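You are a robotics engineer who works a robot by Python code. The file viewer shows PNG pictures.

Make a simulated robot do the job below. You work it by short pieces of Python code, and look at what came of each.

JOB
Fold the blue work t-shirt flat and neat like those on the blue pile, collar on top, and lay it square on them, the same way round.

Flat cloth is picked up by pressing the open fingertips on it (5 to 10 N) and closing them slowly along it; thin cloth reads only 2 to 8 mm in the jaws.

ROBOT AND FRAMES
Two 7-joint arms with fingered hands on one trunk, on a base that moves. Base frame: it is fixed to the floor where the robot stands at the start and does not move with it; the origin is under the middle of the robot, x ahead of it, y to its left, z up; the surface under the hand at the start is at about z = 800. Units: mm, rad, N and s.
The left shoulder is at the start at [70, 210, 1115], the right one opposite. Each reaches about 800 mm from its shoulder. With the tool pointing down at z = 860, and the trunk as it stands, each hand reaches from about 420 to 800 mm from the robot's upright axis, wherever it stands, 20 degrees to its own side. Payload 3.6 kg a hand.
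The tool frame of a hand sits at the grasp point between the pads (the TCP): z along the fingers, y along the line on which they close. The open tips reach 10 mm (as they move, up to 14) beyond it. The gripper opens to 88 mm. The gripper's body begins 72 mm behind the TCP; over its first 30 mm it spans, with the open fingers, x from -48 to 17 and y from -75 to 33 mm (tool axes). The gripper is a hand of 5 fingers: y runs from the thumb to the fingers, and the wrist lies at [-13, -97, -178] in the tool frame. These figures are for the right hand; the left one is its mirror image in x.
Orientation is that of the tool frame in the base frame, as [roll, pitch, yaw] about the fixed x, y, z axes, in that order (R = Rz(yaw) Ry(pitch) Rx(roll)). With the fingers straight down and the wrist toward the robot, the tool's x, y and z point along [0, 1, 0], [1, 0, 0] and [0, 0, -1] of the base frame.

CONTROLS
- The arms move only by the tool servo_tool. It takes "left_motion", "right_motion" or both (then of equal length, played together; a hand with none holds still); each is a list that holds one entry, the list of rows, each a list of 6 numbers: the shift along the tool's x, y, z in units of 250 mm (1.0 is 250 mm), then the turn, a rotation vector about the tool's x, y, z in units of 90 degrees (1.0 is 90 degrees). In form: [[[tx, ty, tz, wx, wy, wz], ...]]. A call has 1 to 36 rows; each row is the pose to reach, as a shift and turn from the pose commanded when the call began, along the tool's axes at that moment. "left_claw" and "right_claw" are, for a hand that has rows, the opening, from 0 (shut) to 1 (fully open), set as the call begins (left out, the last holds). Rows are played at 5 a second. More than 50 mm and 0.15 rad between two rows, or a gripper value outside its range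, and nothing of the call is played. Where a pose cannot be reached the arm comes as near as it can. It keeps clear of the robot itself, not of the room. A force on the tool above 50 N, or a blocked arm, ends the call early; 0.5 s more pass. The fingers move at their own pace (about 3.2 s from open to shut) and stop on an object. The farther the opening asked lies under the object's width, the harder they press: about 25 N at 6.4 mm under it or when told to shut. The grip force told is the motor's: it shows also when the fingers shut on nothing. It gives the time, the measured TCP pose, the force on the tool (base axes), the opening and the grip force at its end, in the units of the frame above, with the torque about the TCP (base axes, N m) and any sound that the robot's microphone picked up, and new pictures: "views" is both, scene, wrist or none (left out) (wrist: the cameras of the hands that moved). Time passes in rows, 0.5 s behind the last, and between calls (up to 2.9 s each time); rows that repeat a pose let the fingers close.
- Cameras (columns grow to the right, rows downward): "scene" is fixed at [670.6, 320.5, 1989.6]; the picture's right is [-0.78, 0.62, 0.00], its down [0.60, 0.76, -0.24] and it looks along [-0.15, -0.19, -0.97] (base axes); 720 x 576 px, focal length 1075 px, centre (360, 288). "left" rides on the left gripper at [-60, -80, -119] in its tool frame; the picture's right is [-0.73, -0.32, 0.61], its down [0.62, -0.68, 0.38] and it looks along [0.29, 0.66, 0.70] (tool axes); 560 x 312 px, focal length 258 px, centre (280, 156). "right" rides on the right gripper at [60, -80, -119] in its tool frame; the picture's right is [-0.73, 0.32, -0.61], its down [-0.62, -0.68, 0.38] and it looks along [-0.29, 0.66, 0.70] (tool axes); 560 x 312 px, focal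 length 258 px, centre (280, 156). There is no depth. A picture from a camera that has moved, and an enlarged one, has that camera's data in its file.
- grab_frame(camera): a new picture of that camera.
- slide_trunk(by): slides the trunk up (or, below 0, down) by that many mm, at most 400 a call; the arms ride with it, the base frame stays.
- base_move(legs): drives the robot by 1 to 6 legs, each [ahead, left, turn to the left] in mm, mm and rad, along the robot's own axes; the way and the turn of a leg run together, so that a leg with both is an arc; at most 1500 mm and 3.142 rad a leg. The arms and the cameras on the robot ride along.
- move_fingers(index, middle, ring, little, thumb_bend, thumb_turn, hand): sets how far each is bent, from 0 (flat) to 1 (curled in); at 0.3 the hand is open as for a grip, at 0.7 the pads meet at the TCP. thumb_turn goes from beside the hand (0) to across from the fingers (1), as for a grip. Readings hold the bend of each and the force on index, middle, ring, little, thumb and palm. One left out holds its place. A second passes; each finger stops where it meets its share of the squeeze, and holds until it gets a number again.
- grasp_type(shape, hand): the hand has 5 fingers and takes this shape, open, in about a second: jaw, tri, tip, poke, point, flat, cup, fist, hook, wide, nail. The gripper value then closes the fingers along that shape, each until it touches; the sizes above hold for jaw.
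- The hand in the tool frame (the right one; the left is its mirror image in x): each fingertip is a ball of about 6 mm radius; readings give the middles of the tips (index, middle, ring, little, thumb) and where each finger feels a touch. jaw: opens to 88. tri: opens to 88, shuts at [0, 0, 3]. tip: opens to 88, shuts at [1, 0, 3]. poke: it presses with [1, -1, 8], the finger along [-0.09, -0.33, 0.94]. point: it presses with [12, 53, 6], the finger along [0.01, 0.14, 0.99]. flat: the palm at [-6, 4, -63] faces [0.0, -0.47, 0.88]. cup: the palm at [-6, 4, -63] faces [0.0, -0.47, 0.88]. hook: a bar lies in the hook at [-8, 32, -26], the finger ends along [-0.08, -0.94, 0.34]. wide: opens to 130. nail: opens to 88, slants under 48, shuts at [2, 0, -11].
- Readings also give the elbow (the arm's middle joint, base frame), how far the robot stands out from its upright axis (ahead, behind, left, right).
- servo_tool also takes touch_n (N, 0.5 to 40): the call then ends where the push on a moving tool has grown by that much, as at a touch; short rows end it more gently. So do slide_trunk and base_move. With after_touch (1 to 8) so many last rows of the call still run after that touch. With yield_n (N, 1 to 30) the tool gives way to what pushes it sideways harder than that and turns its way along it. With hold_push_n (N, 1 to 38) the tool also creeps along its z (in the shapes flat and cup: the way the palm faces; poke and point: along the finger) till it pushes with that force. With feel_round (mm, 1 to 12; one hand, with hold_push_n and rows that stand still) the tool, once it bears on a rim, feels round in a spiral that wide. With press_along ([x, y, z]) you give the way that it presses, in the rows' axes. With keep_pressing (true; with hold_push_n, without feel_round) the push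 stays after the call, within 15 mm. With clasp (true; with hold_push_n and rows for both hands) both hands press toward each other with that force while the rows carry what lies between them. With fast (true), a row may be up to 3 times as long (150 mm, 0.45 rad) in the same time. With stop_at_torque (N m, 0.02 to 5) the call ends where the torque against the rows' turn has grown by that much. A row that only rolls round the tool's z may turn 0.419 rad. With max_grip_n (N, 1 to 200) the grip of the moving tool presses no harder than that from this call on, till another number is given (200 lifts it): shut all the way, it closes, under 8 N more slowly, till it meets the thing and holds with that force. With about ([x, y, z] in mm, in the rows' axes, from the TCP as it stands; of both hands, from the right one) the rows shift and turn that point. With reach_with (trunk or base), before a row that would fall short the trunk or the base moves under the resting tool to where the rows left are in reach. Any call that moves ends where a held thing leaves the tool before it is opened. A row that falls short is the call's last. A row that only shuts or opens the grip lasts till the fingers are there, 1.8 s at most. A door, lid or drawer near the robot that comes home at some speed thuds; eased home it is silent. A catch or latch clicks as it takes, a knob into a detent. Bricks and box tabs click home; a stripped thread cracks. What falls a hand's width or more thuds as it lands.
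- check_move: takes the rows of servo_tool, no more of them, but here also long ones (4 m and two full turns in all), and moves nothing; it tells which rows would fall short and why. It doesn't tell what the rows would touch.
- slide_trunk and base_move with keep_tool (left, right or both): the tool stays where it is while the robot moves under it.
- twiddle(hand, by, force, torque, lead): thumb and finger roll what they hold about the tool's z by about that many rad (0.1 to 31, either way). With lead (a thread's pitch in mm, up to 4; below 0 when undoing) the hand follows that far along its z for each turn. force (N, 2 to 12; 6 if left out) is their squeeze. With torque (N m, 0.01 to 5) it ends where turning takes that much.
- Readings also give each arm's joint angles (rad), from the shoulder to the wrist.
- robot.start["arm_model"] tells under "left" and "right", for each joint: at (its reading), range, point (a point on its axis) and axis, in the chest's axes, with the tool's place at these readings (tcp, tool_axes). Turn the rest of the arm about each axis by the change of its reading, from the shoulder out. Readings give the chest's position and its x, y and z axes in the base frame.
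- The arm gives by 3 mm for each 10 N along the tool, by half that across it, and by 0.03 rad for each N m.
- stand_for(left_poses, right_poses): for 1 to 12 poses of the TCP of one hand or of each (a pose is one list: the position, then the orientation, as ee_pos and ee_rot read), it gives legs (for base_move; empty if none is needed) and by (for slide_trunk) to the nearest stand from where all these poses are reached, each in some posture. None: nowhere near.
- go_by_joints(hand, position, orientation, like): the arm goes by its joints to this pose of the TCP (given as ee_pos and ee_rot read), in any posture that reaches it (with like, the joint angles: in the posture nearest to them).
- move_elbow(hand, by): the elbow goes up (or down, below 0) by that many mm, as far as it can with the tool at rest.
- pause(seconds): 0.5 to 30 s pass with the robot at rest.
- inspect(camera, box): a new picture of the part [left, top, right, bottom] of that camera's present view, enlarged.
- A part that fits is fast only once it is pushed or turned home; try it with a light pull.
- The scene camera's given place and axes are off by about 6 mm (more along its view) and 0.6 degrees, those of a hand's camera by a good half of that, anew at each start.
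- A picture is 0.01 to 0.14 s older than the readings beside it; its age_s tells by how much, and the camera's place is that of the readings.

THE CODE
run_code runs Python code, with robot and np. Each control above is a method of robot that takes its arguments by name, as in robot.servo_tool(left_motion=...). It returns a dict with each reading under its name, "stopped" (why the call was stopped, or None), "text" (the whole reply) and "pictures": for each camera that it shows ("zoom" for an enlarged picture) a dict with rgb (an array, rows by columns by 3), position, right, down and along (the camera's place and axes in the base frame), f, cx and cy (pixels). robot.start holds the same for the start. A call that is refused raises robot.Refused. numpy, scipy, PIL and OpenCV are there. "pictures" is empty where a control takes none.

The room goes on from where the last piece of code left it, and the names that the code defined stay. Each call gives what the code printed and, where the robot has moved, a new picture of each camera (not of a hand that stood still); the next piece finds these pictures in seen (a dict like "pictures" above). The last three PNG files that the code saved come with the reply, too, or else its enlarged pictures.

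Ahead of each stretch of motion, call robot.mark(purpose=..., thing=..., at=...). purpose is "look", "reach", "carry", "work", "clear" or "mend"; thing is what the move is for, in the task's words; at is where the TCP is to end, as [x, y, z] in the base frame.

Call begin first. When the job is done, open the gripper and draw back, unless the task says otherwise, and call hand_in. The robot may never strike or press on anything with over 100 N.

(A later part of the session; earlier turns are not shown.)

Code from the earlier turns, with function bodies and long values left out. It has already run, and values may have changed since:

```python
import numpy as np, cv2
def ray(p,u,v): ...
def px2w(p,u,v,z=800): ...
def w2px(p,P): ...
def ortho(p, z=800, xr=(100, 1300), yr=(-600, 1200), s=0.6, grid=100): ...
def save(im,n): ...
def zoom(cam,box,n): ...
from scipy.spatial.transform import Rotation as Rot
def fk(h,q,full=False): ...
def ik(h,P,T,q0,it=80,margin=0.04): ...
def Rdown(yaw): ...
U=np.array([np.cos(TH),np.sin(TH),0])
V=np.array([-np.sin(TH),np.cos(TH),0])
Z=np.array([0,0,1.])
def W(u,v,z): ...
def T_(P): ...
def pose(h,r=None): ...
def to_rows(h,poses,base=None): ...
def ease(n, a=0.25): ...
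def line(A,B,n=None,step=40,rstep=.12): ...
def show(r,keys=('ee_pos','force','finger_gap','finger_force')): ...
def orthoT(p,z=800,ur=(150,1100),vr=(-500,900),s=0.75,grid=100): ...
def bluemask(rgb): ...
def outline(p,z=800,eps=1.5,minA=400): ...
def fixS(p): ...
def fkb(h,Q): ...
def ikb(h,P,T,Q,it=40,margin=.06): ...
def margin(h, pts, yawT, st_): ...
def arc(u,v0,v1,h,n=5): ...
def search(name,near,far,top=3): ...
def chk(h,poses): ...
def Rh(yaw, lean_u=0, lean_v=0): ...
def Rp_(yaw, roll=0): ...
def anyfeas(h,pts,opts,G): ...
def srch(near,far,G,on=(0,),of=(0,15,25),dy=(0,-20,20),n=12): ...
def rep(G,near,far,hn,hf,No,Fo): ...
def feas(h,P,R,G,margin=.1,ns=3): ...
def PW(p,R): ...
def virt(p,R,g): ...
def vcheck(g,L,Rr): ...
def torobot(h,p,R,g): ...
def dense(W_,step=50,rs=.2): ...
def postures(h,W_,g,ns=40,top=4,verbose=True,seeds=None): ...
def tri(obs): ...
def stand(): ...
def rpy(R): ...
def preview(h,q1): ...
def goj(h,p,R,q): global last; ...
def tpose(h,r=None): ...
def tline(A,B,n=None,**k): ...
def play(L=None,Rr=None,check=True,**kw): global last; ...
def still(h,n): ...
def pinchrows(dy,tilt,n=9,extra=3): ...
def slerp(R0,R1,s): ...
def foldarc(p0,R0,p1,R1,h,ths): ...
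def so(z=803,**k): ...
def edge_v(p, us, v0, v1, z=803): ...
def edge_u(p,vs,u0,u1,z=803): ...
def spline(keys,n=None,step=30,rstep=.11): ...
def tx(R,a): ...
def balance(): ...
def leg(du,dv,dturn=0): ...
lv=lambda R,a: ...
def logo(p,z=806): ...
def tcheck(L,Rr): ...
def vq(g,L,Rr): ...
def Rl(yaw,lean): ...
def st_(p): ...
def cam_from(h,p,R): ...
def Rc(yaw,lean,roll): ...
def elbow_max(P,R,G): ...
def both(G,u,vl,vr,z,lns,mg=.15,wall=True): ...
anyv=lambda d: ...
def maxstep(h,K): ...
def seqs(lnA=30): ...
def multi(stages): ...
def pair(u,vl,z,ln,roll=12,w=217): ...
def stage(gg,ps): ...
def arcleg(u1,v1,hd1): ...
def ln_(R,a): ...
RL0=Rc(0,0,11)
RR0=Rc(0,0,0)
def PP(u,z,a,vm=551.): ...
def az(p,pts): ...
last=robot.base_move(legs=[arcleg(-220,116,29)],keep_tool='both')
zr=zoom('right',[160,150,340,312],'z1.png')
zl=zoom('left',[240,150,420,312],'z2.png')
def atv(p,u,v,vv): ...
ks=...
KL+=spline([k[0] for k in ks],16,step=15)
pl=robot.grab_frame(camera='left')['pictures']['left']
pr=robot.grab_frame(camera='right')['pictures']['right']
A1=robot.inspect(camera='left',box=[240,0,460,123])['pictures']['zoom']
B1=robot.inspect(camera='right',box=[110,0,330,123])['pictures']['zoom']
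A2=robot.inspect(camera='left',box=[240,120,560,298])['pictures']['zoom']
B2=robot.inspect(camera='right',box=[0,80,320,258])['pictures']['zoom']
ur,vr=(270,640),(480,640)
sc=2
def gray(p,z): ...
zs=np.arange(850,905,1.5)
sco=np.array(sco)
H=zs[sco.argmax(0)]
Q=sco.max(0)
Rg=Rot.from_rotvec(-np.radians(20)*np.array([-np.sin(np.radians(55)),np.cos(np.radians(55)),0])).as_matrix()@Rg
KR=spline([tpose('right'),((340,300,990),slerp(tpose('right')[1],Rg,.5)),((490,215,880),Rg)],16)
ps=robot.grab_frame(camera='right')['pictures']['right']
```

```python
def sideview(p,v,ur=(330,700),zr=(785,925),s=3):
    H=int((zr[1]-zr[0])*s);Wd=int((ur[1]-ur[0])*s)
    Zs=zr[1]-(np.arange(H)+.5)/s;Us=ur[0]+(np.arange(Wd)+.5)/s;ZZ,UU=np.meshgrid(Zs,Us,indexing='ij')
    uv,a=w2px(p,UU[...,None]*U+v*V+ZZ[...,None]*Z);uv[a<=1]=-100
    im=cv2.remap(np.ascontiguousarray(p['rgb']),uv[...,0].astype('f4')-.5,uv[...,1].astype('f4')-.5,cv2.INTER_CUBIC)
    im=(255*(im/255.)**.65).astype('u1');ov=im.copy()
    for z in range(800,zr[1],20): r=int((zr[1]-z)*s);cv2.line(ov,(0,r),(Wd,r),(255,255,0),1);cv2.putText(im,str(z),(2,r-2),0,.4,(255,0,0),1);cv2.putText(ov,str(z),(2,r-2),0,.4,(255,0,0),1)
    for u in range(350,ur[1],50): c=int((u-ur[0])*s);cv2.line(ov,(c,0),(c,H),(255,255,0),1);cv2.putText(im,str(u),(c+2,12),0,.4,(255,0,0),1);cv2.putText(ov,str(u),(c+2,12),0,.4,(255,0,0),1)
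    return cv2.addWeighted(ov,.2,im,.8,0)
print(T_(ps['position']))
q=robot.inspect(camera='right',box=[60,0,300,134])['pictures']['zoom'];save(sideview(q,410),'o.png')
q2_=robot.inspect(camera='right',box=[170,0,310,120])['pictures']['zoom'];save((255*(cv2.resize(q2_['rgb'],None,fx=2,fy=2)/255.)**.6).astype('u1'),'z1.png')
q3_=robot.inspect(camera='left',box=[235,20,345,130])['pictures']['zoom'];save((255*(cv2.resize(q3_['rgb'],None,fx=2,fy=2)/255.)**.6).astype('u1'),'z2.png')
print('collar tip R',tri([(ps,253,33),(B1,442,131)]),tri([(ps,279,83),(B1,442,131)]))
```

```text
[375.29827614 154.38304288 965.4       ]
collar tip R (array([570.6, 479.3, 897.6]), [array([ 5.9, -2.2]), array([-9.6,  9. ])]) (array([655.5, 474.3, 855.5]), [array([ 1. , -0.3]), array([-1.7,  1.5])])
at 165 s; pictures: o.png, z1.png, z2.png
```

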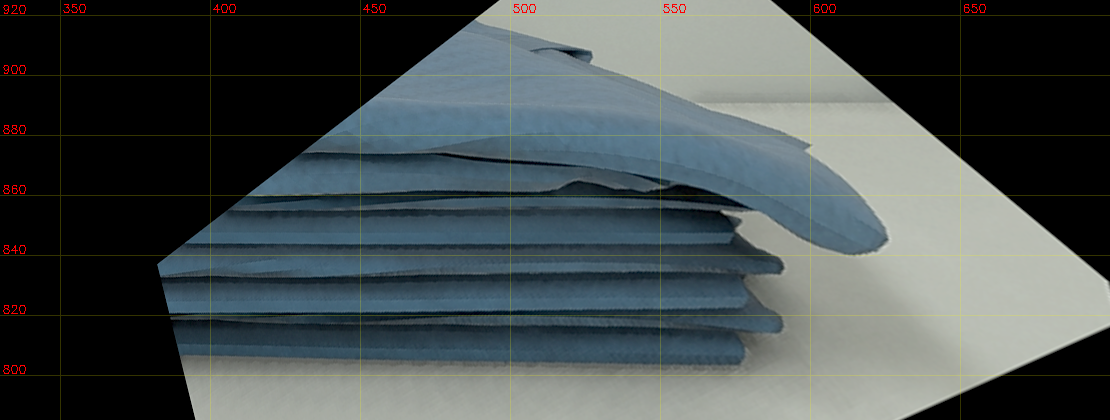

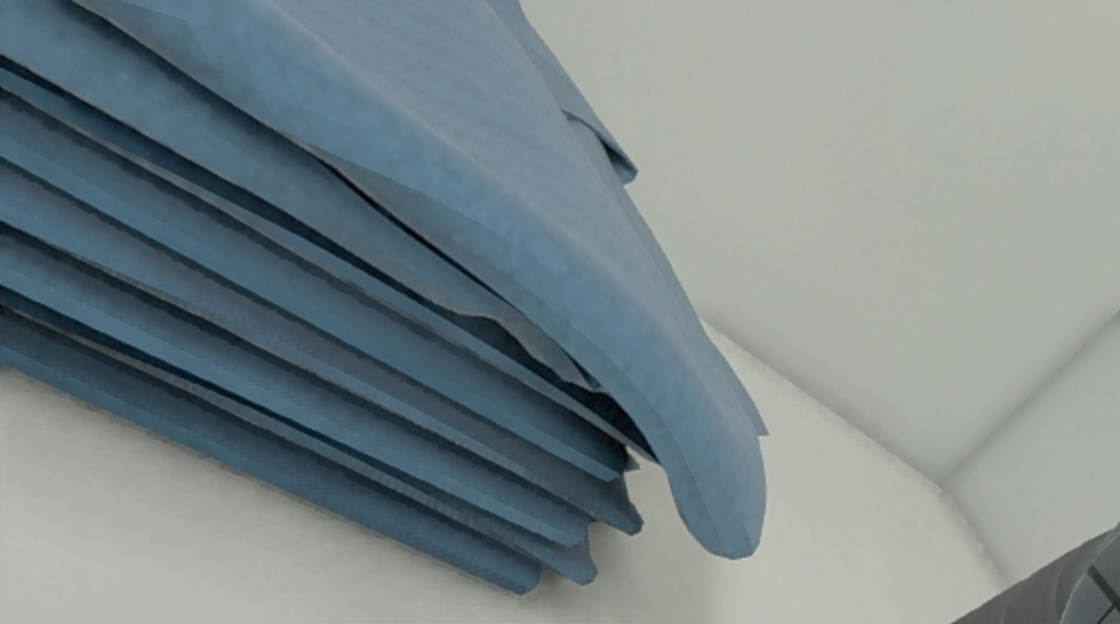

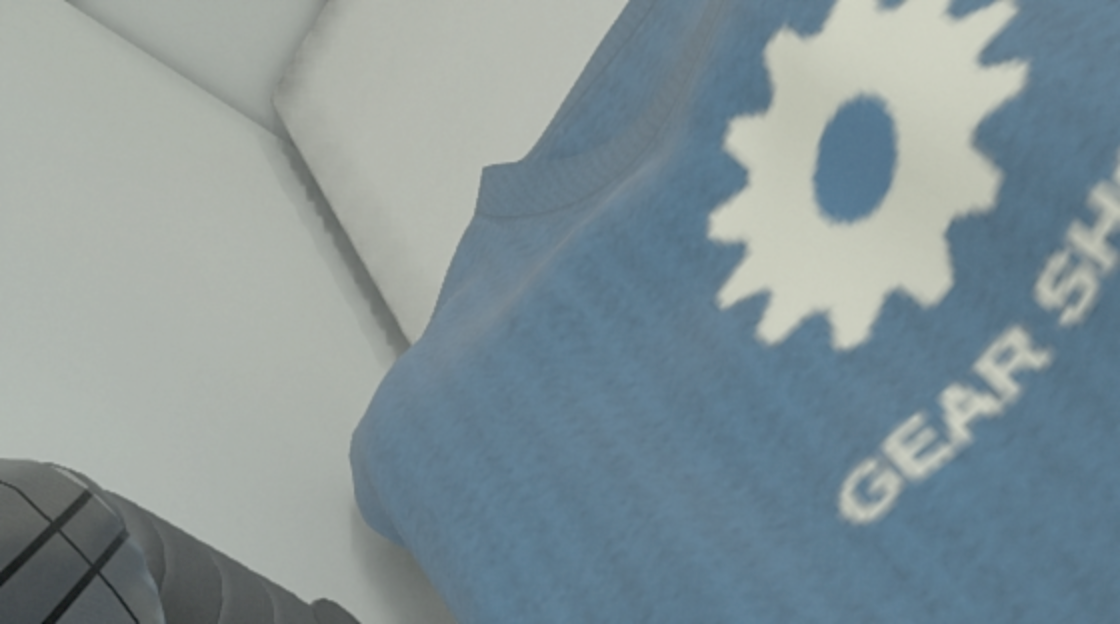

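```python
def full(p): q=dict(p);q.update(f=257.9,cx=280.,cy=156.);return q
lowL,lowR=full(zl),full(zr)
def atu(p,u,v,uu):
    d=T_(ray(p,u,v));o=T_(p['position']);return (o+d*(uu-o[0])/d[0]).round()
print('left shoulder, low view',[[atu(lowL,*px,uu).tolist() for uu in (540,570,600)] for px in [(267,125),(268,110),(274,99)]])
print('left shoulder, top view',[[T_(px2w(q3_,*px,z)).round().tolist() for z in (860,880,900)] for px in [(175,222),(182,258),(203,175)]])
print('right shoulder, low view',[[atu(lowR,*px,uu).tolist() for uu in (540,570,600)] for px in [(301,135),(297,126)]])
print('right shoulder, top view',[[T_(px2w(B1,*px,z)).round().tolist() for z in (860,880,900)] for px in [(502,240),(490,205)]])
print('corner R',tri([(q2_,380,255),(B1,500,228)]))
print('tipL',tri([(ps,253,33),(q3_,242,84)]))
print('near edge',[[T_(px2w(A2,*px,z)).round().tolist() for z in (865,875)] for px in [(155,191),(300,100)]],[[T_(px2w(B2,*px,z)).round().tolist() for z in (865,875)] for px in [(392,258),(200,150)]])
```

```text
left shoulder, low view [[[540.0, 727.0, 890.0], [570.0, 739.0, 887.0], [600.0, 751.0, 884.0]], [[540.0, 707.0, 902.0], [570.0, 717.0, 900.0], [600.0, 727.0, 898.0]], [[540.0, 688.0, 905.0], [570.0, 697.0, 903.0], [600.0, 705.0, 901.0]]]
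left shoulder, top view [[[619.0, 724.0, 860.0], [586.0, 711.0, 880.0], [552.0, 698.0, 900.0]], [[584.0, 732.0, 860.0], [553.0, 718.0, 880.0], [522.0, 705.0, 900.0]], [[626.0, 686.0, 860.0], [591.0, 676.0, 880.0], [557.0, 666.0, 900.0]]]
right shoulder, low view [[[540.0, 384.0, 880.0], [570.0, 375.0, 876.0], [600.0, 365.0, 871.0]], [[540.0, 398.0, 886.0], [570.0, 390.0, 882.0], [600.0, 382.0, 878.0]]]
right shoulder, top view [[[602.0, 389.0, 860.0], [572.0, 397.0, 880.0], [541.0, 405.0, 900.0]], [[625.0, 411.0, 860.0], [593.0, 417.0, 880.0], [561.0, 424.0, 900.0]]]
corner R (array([604.3, 396.7, 864.1]), [array([ 1.4, -0.4]), array([-0.8,  0.6])])
tipL (array([652.3, 624.6, 858.7]), [array([ 0.9, -0.3]), array([1.9, 2. ])])
near edge [[[297.0, 706.0, 865.0], [292.0, 700.0, 875.0]], [[284.0, 596.0, 865.0], [279.0, 594.0, 875.0]]] [[[288.0, 412.0, 865.0], [284.0, 415.0, 875.0]], [[277.0, 539.0, 865.0], [274.0, 537.0, 875.0]]]
at 165 s; pictures: none, as the robot has not moved
```

```python
robot.mark(purpose="work",thing="folded t-shirt, square it on the blue pile",at=list(map(float,W(315,640,878))))
gl=((328,645,900),tx(ln_(RL0,0),-.01));gr=((328,458,900),ln_(RR0,0))
KR=spline([tpose('right'),((450,270,935),slerp(tpose('right')[1],gr[1],.3)),((360,410,950),slerp(tpose('right')[1],gr[1],.85)),((332,454,925),gr[1]),gr],17)
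KL=spline([tpose('left'),((305,642,965),gl[1]),gl],17)
print(maxstep('left',KL),maxstep('right',KR),max(int(elbow_max(p,R,np.array([stand()]))[0]) for p,R in KL))
play(KL,KR)
last=robot.servo_tool(left_motion=still('left',10),right_motion=still('right',10),hold_push_n=4,views='wrist');show(last);balance()
b4=dict(last['pictures'])
```

```text
(10.3, 0.002) (26.0, 0.085) 607
t 170.1 stopped: None
left uvz [327.4 646.8 899. ] ydir [ 1.   -0.    0.01] zdir [ 0.01  0.19 -0.98] F [0.3, 0.6, -0.3] gap 30.8 gf 0.0
right uvz [328.1 459.1 899.2] ydir [ 1. -0.  0.] zdir [ 0. -0. -1.] F [0.0, -0.3, 0.0] gap 32.4 gf 0.1
t 172.5 stopped: None
left uvz [327.9 649.4 883. ] ydir [ 1.   -0.    0.01] zdir [ 0.01  0.19 -0.98] F [-0.9, 0.7, 1.9] gap 31.2 gf 0.0
right uvz [328.3 458.7 885.6] ydir [ 1. -0.  0.] zdir [ 0. -0. -1.] F [0.5, -0.1, 0.1] gap 32.4 gf 0.1
left centre of pressure in tool x,y [-78.2 -11.2] [[-5.0, 21.4, 2.9], [8.7, 21.6, 2.2], [22.9, 22.2, -0.2], [36.3, 24.1, -9.4], [-0.3, -21.6, 1.7]]
right centre of pressure in tool x,y [ 29.2 -53.4] [[4.2, 21.4, 2.6], [-8.2, 22.3, 2.7], [-22.8, 21.4, 0.3], [-35.7, 23.9, -10.7], [0.3, -21.3, 1.8]]
at 173 s; pictures: scene, right, left
```

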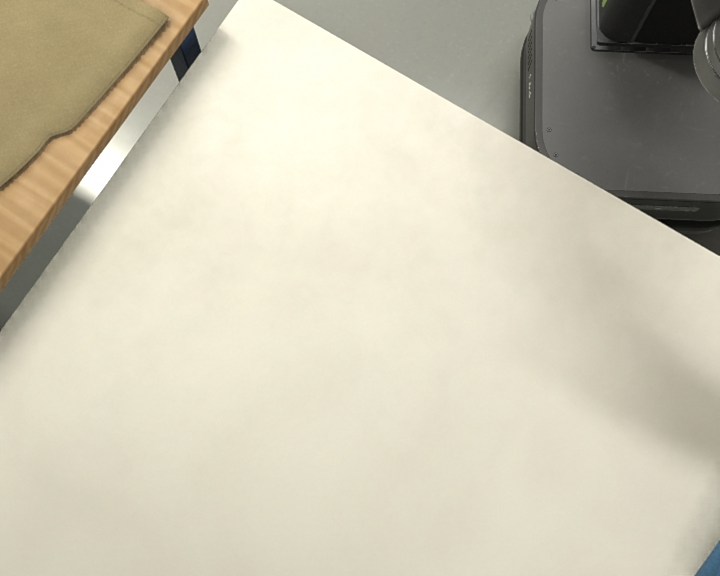

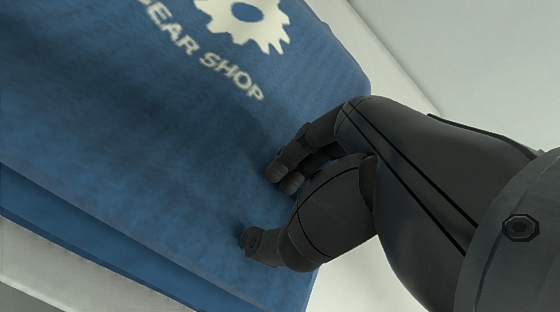

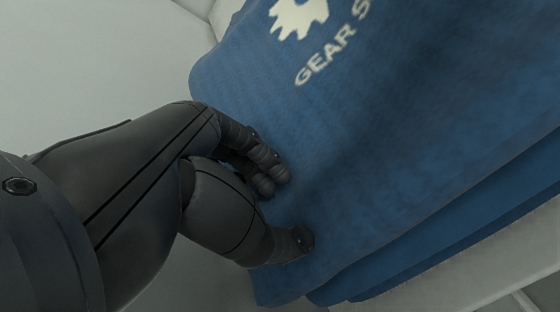

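```python
rows=[[0.]*6]*6+[[0,-13*s/250,0,0,0,0] for s in ease(6)]
rows=[list(map(float,r)) for r in rows]
last=robot.servo_tool(left_motion=[rows],right_motion=[rows],hold_push_n=3.5,views='both');show(last)
af=last['pictures']
save(np.vstack([np.hstack([orthoT(P_[k],872,(230,520),(380,740),1.5,50) for k in ('left','right')]) for P_ in (b4,af)]),'o.png')
```

```text
t 175.6 stopped: None
left uvz [315.5 650.3 879.8] ydir [ 1.   -0.    0.01] zdir [ 0.01  0.19 -0.98] F [1.5, 1.0, 1.6] gap 32.8 gf 8.8
right uvz [315.6 458.7 878. ] ydir [ 1. -0.  0.] zdir [ 0. -0. -1.] F [2.4, 0.9, 1.9] gap 30.0 gf 0.2
at 176 s; pictures: scene, right, left, o.png
```

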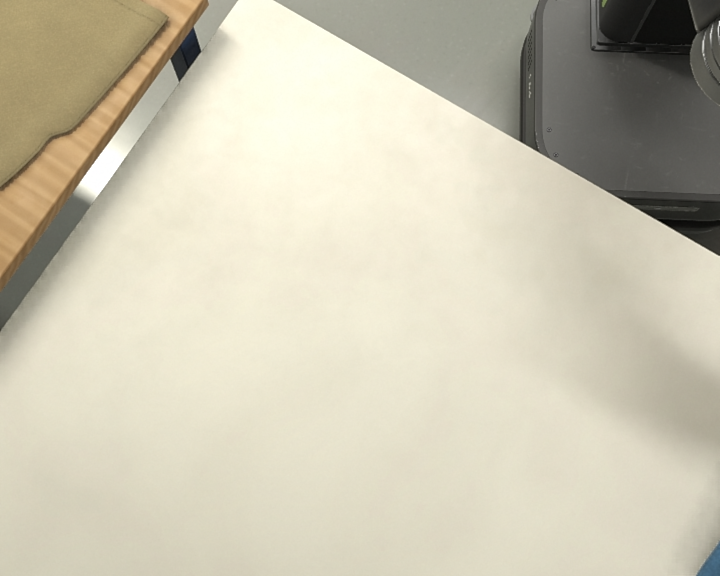

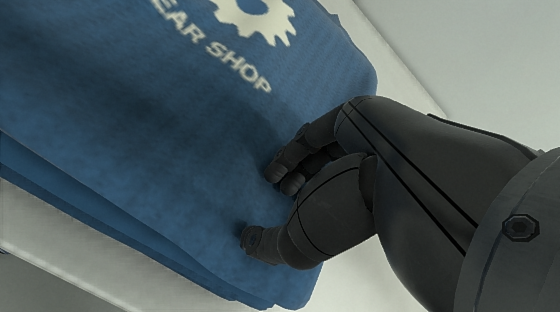

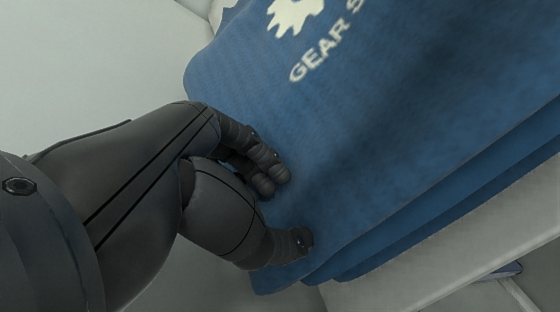

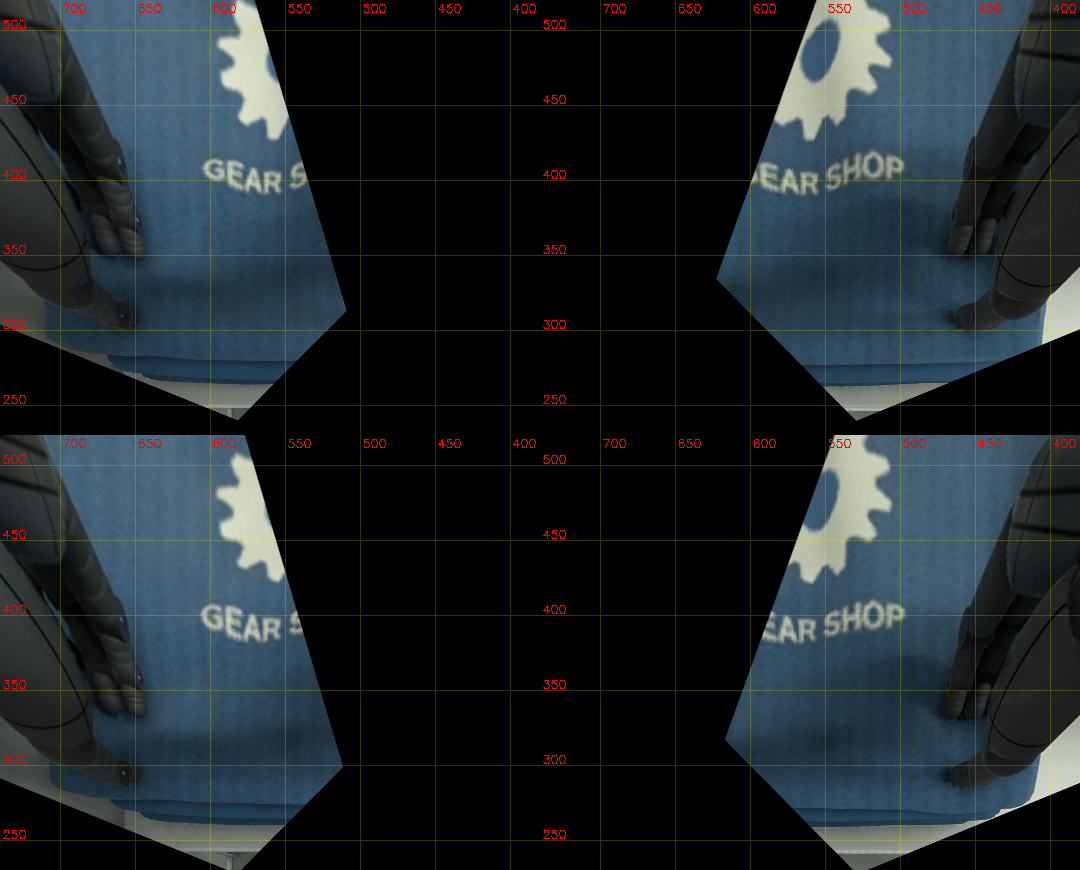

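```python
rows=[list(map(float,[0,-10*s/250,0,0,0,0])) for s in ease(5)]
last=robot.servo_tool(left_motion=[rows],right_motion=[rows],hold_push_n=3.5);show(last)
robot.mark(purpose="clear",thing="folded t-shirt on the blue pile",at=list(map(float,W(290,615,1080))))
pL,RL=tpose('left');pR,RR=tpose('right')
KL=spline([(pL,RL),(pL+[0,-5,35],RL),((295,625,1000),RL0),((300,612,1090),RL0)],14)
KR=spline([(pR,RR),(pR+[0,0,35],RR),((300,455,1000),RR0),((310,440,1090),Rc(8,0,0))],14)
print(maxstep('left',KL),maxstep('right',KR),max(int(elbow_max(p,R,np.array([stand()]))[0]) for p,R in KL))
play(KL[:3],KR[:3]) if False else None
print(tcheck(KL,KR))
```

```text
t 178.8 stopped: None
left uvz [304.8 650.  880. ] ydir [ 1.   -0.    0.01] zdir [ 0.01  0.19 -0.98] F [2.1, 2.2, 2.7] gap 10.4 gf 0.7
right uvz [306.4 458.2 877.5] ydir [ 1. -0.  0.] zdir [ 0. -0. -1.] F [3.0, 0.3, 3.0] gap 20.8 gf 0.2
(18.8, 0.002) (18.8, 0.028) 589
every row is in reach
at 179 s; pictures: scene, right, left
```

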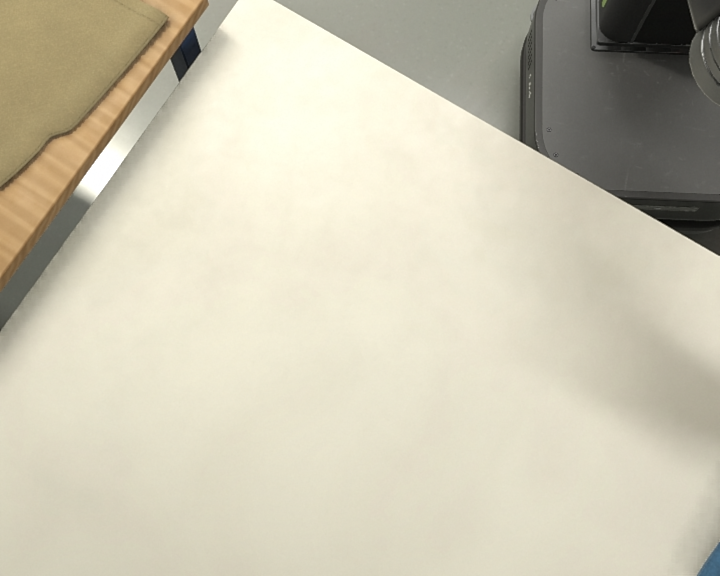

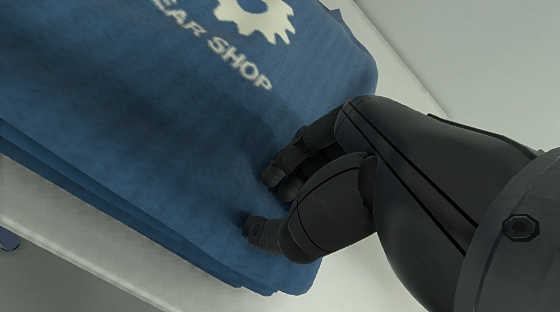

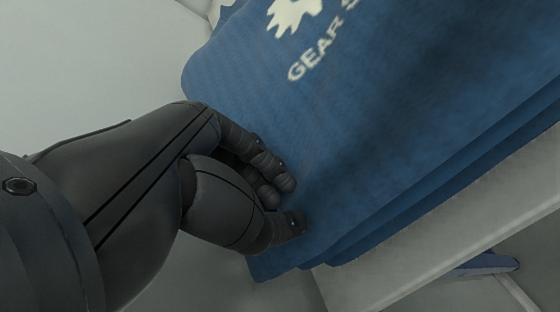

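```python
play(KL,KR,left_claw=1,right_claw=1,views='both');print(T_(last['left_elbow']))
pl=robot.grab_frame(camera='left')['pictures']['left'];pr=robot.grab_frame(camera='right')['pictures']['right']
A1=robot.inspect(camera='left',box=[240,0,560,178])['pictures']['zoom'];B1=robot.inspect(camera='right',box=[40,0,360,178])['pictures']['zoom']
save(np.hstack([orthoT(p,872,(220,720),(360,760),1.3,50) for p in (pl,pr)]),'o.png')
save(np.hstack([A1['rgb'],B1['rgb']]),'z1.png')
Sx=fixS(robot.grab_frame(camera='scene')['pictures']['scene']);print([edge_v(Sx,[540,555],370,450,z) for z in (872,)])
```

```text
t 183.0 stopped: None
left uvz [ 300.5  612.9 1089. ] ydir [ 1. -0. -0.] zdir [-0.    0.19 -0.98] F [0.3, 1.2, -0.6] gap 78.8 gf 0.1
right uvz [ 308.9  440.4 1088.4] ydir [ 0.99  0.14 -0.  ] zdir [ 0. -0. -1.] F [0.5, -0.1, -0.5] gap 81.6 gf 0.0
[ -79.98816419  570.04201037 1187.        ]
[[(540, None), (555, 390.5)]]
at 184 s; pictures: scene, right, left, o.png, z1.png
```

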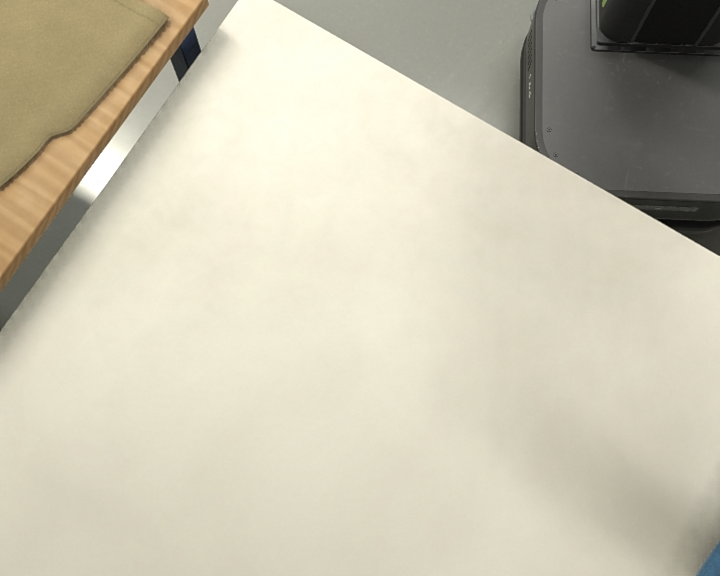

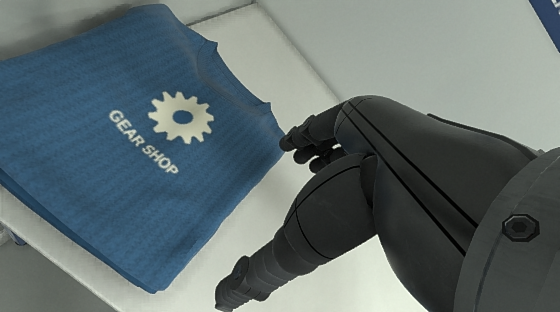

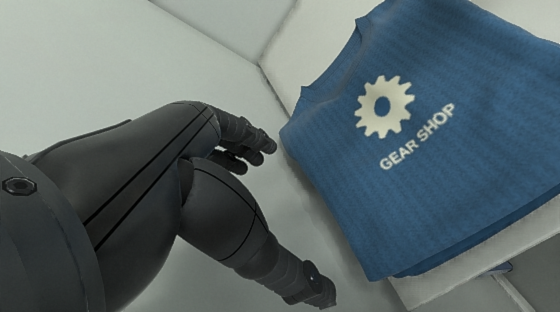

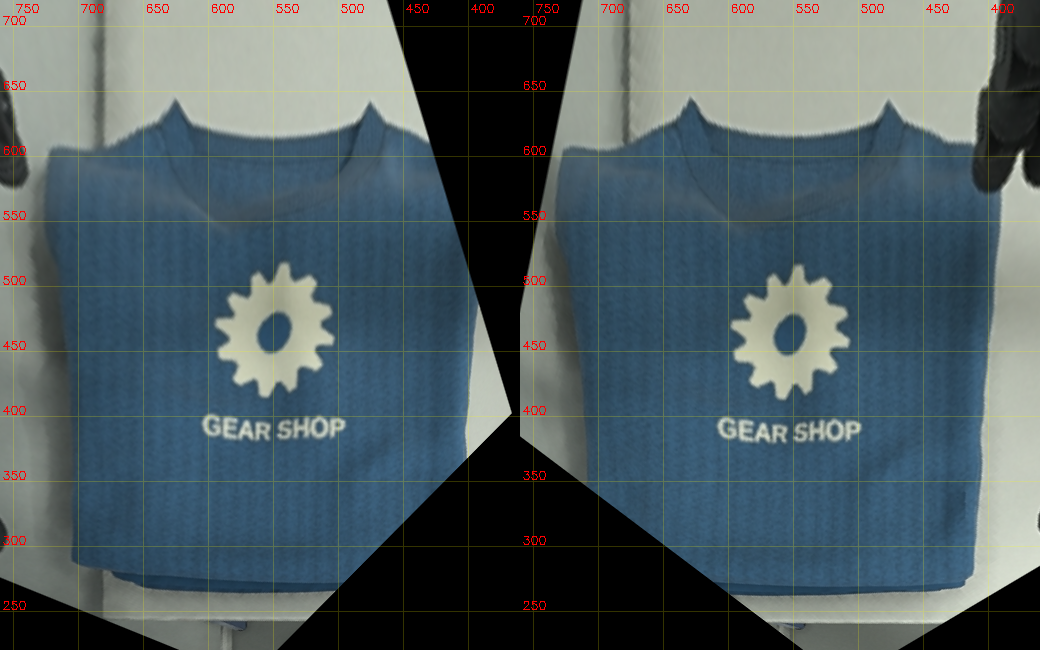

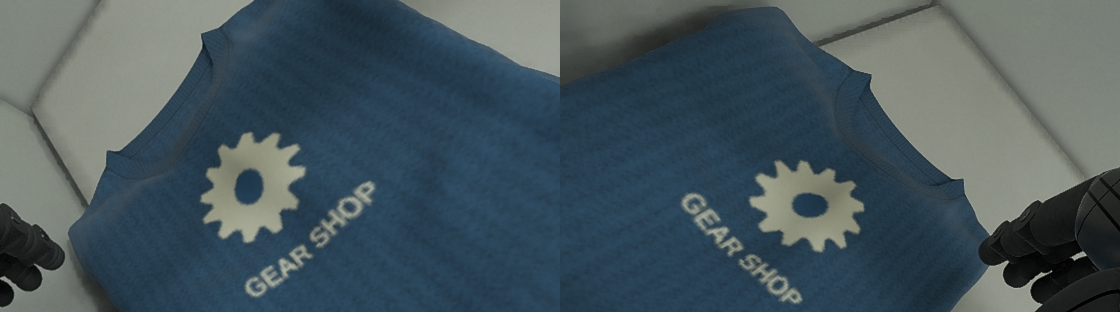

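Request:
hand_in()

```text
Handed in.
```

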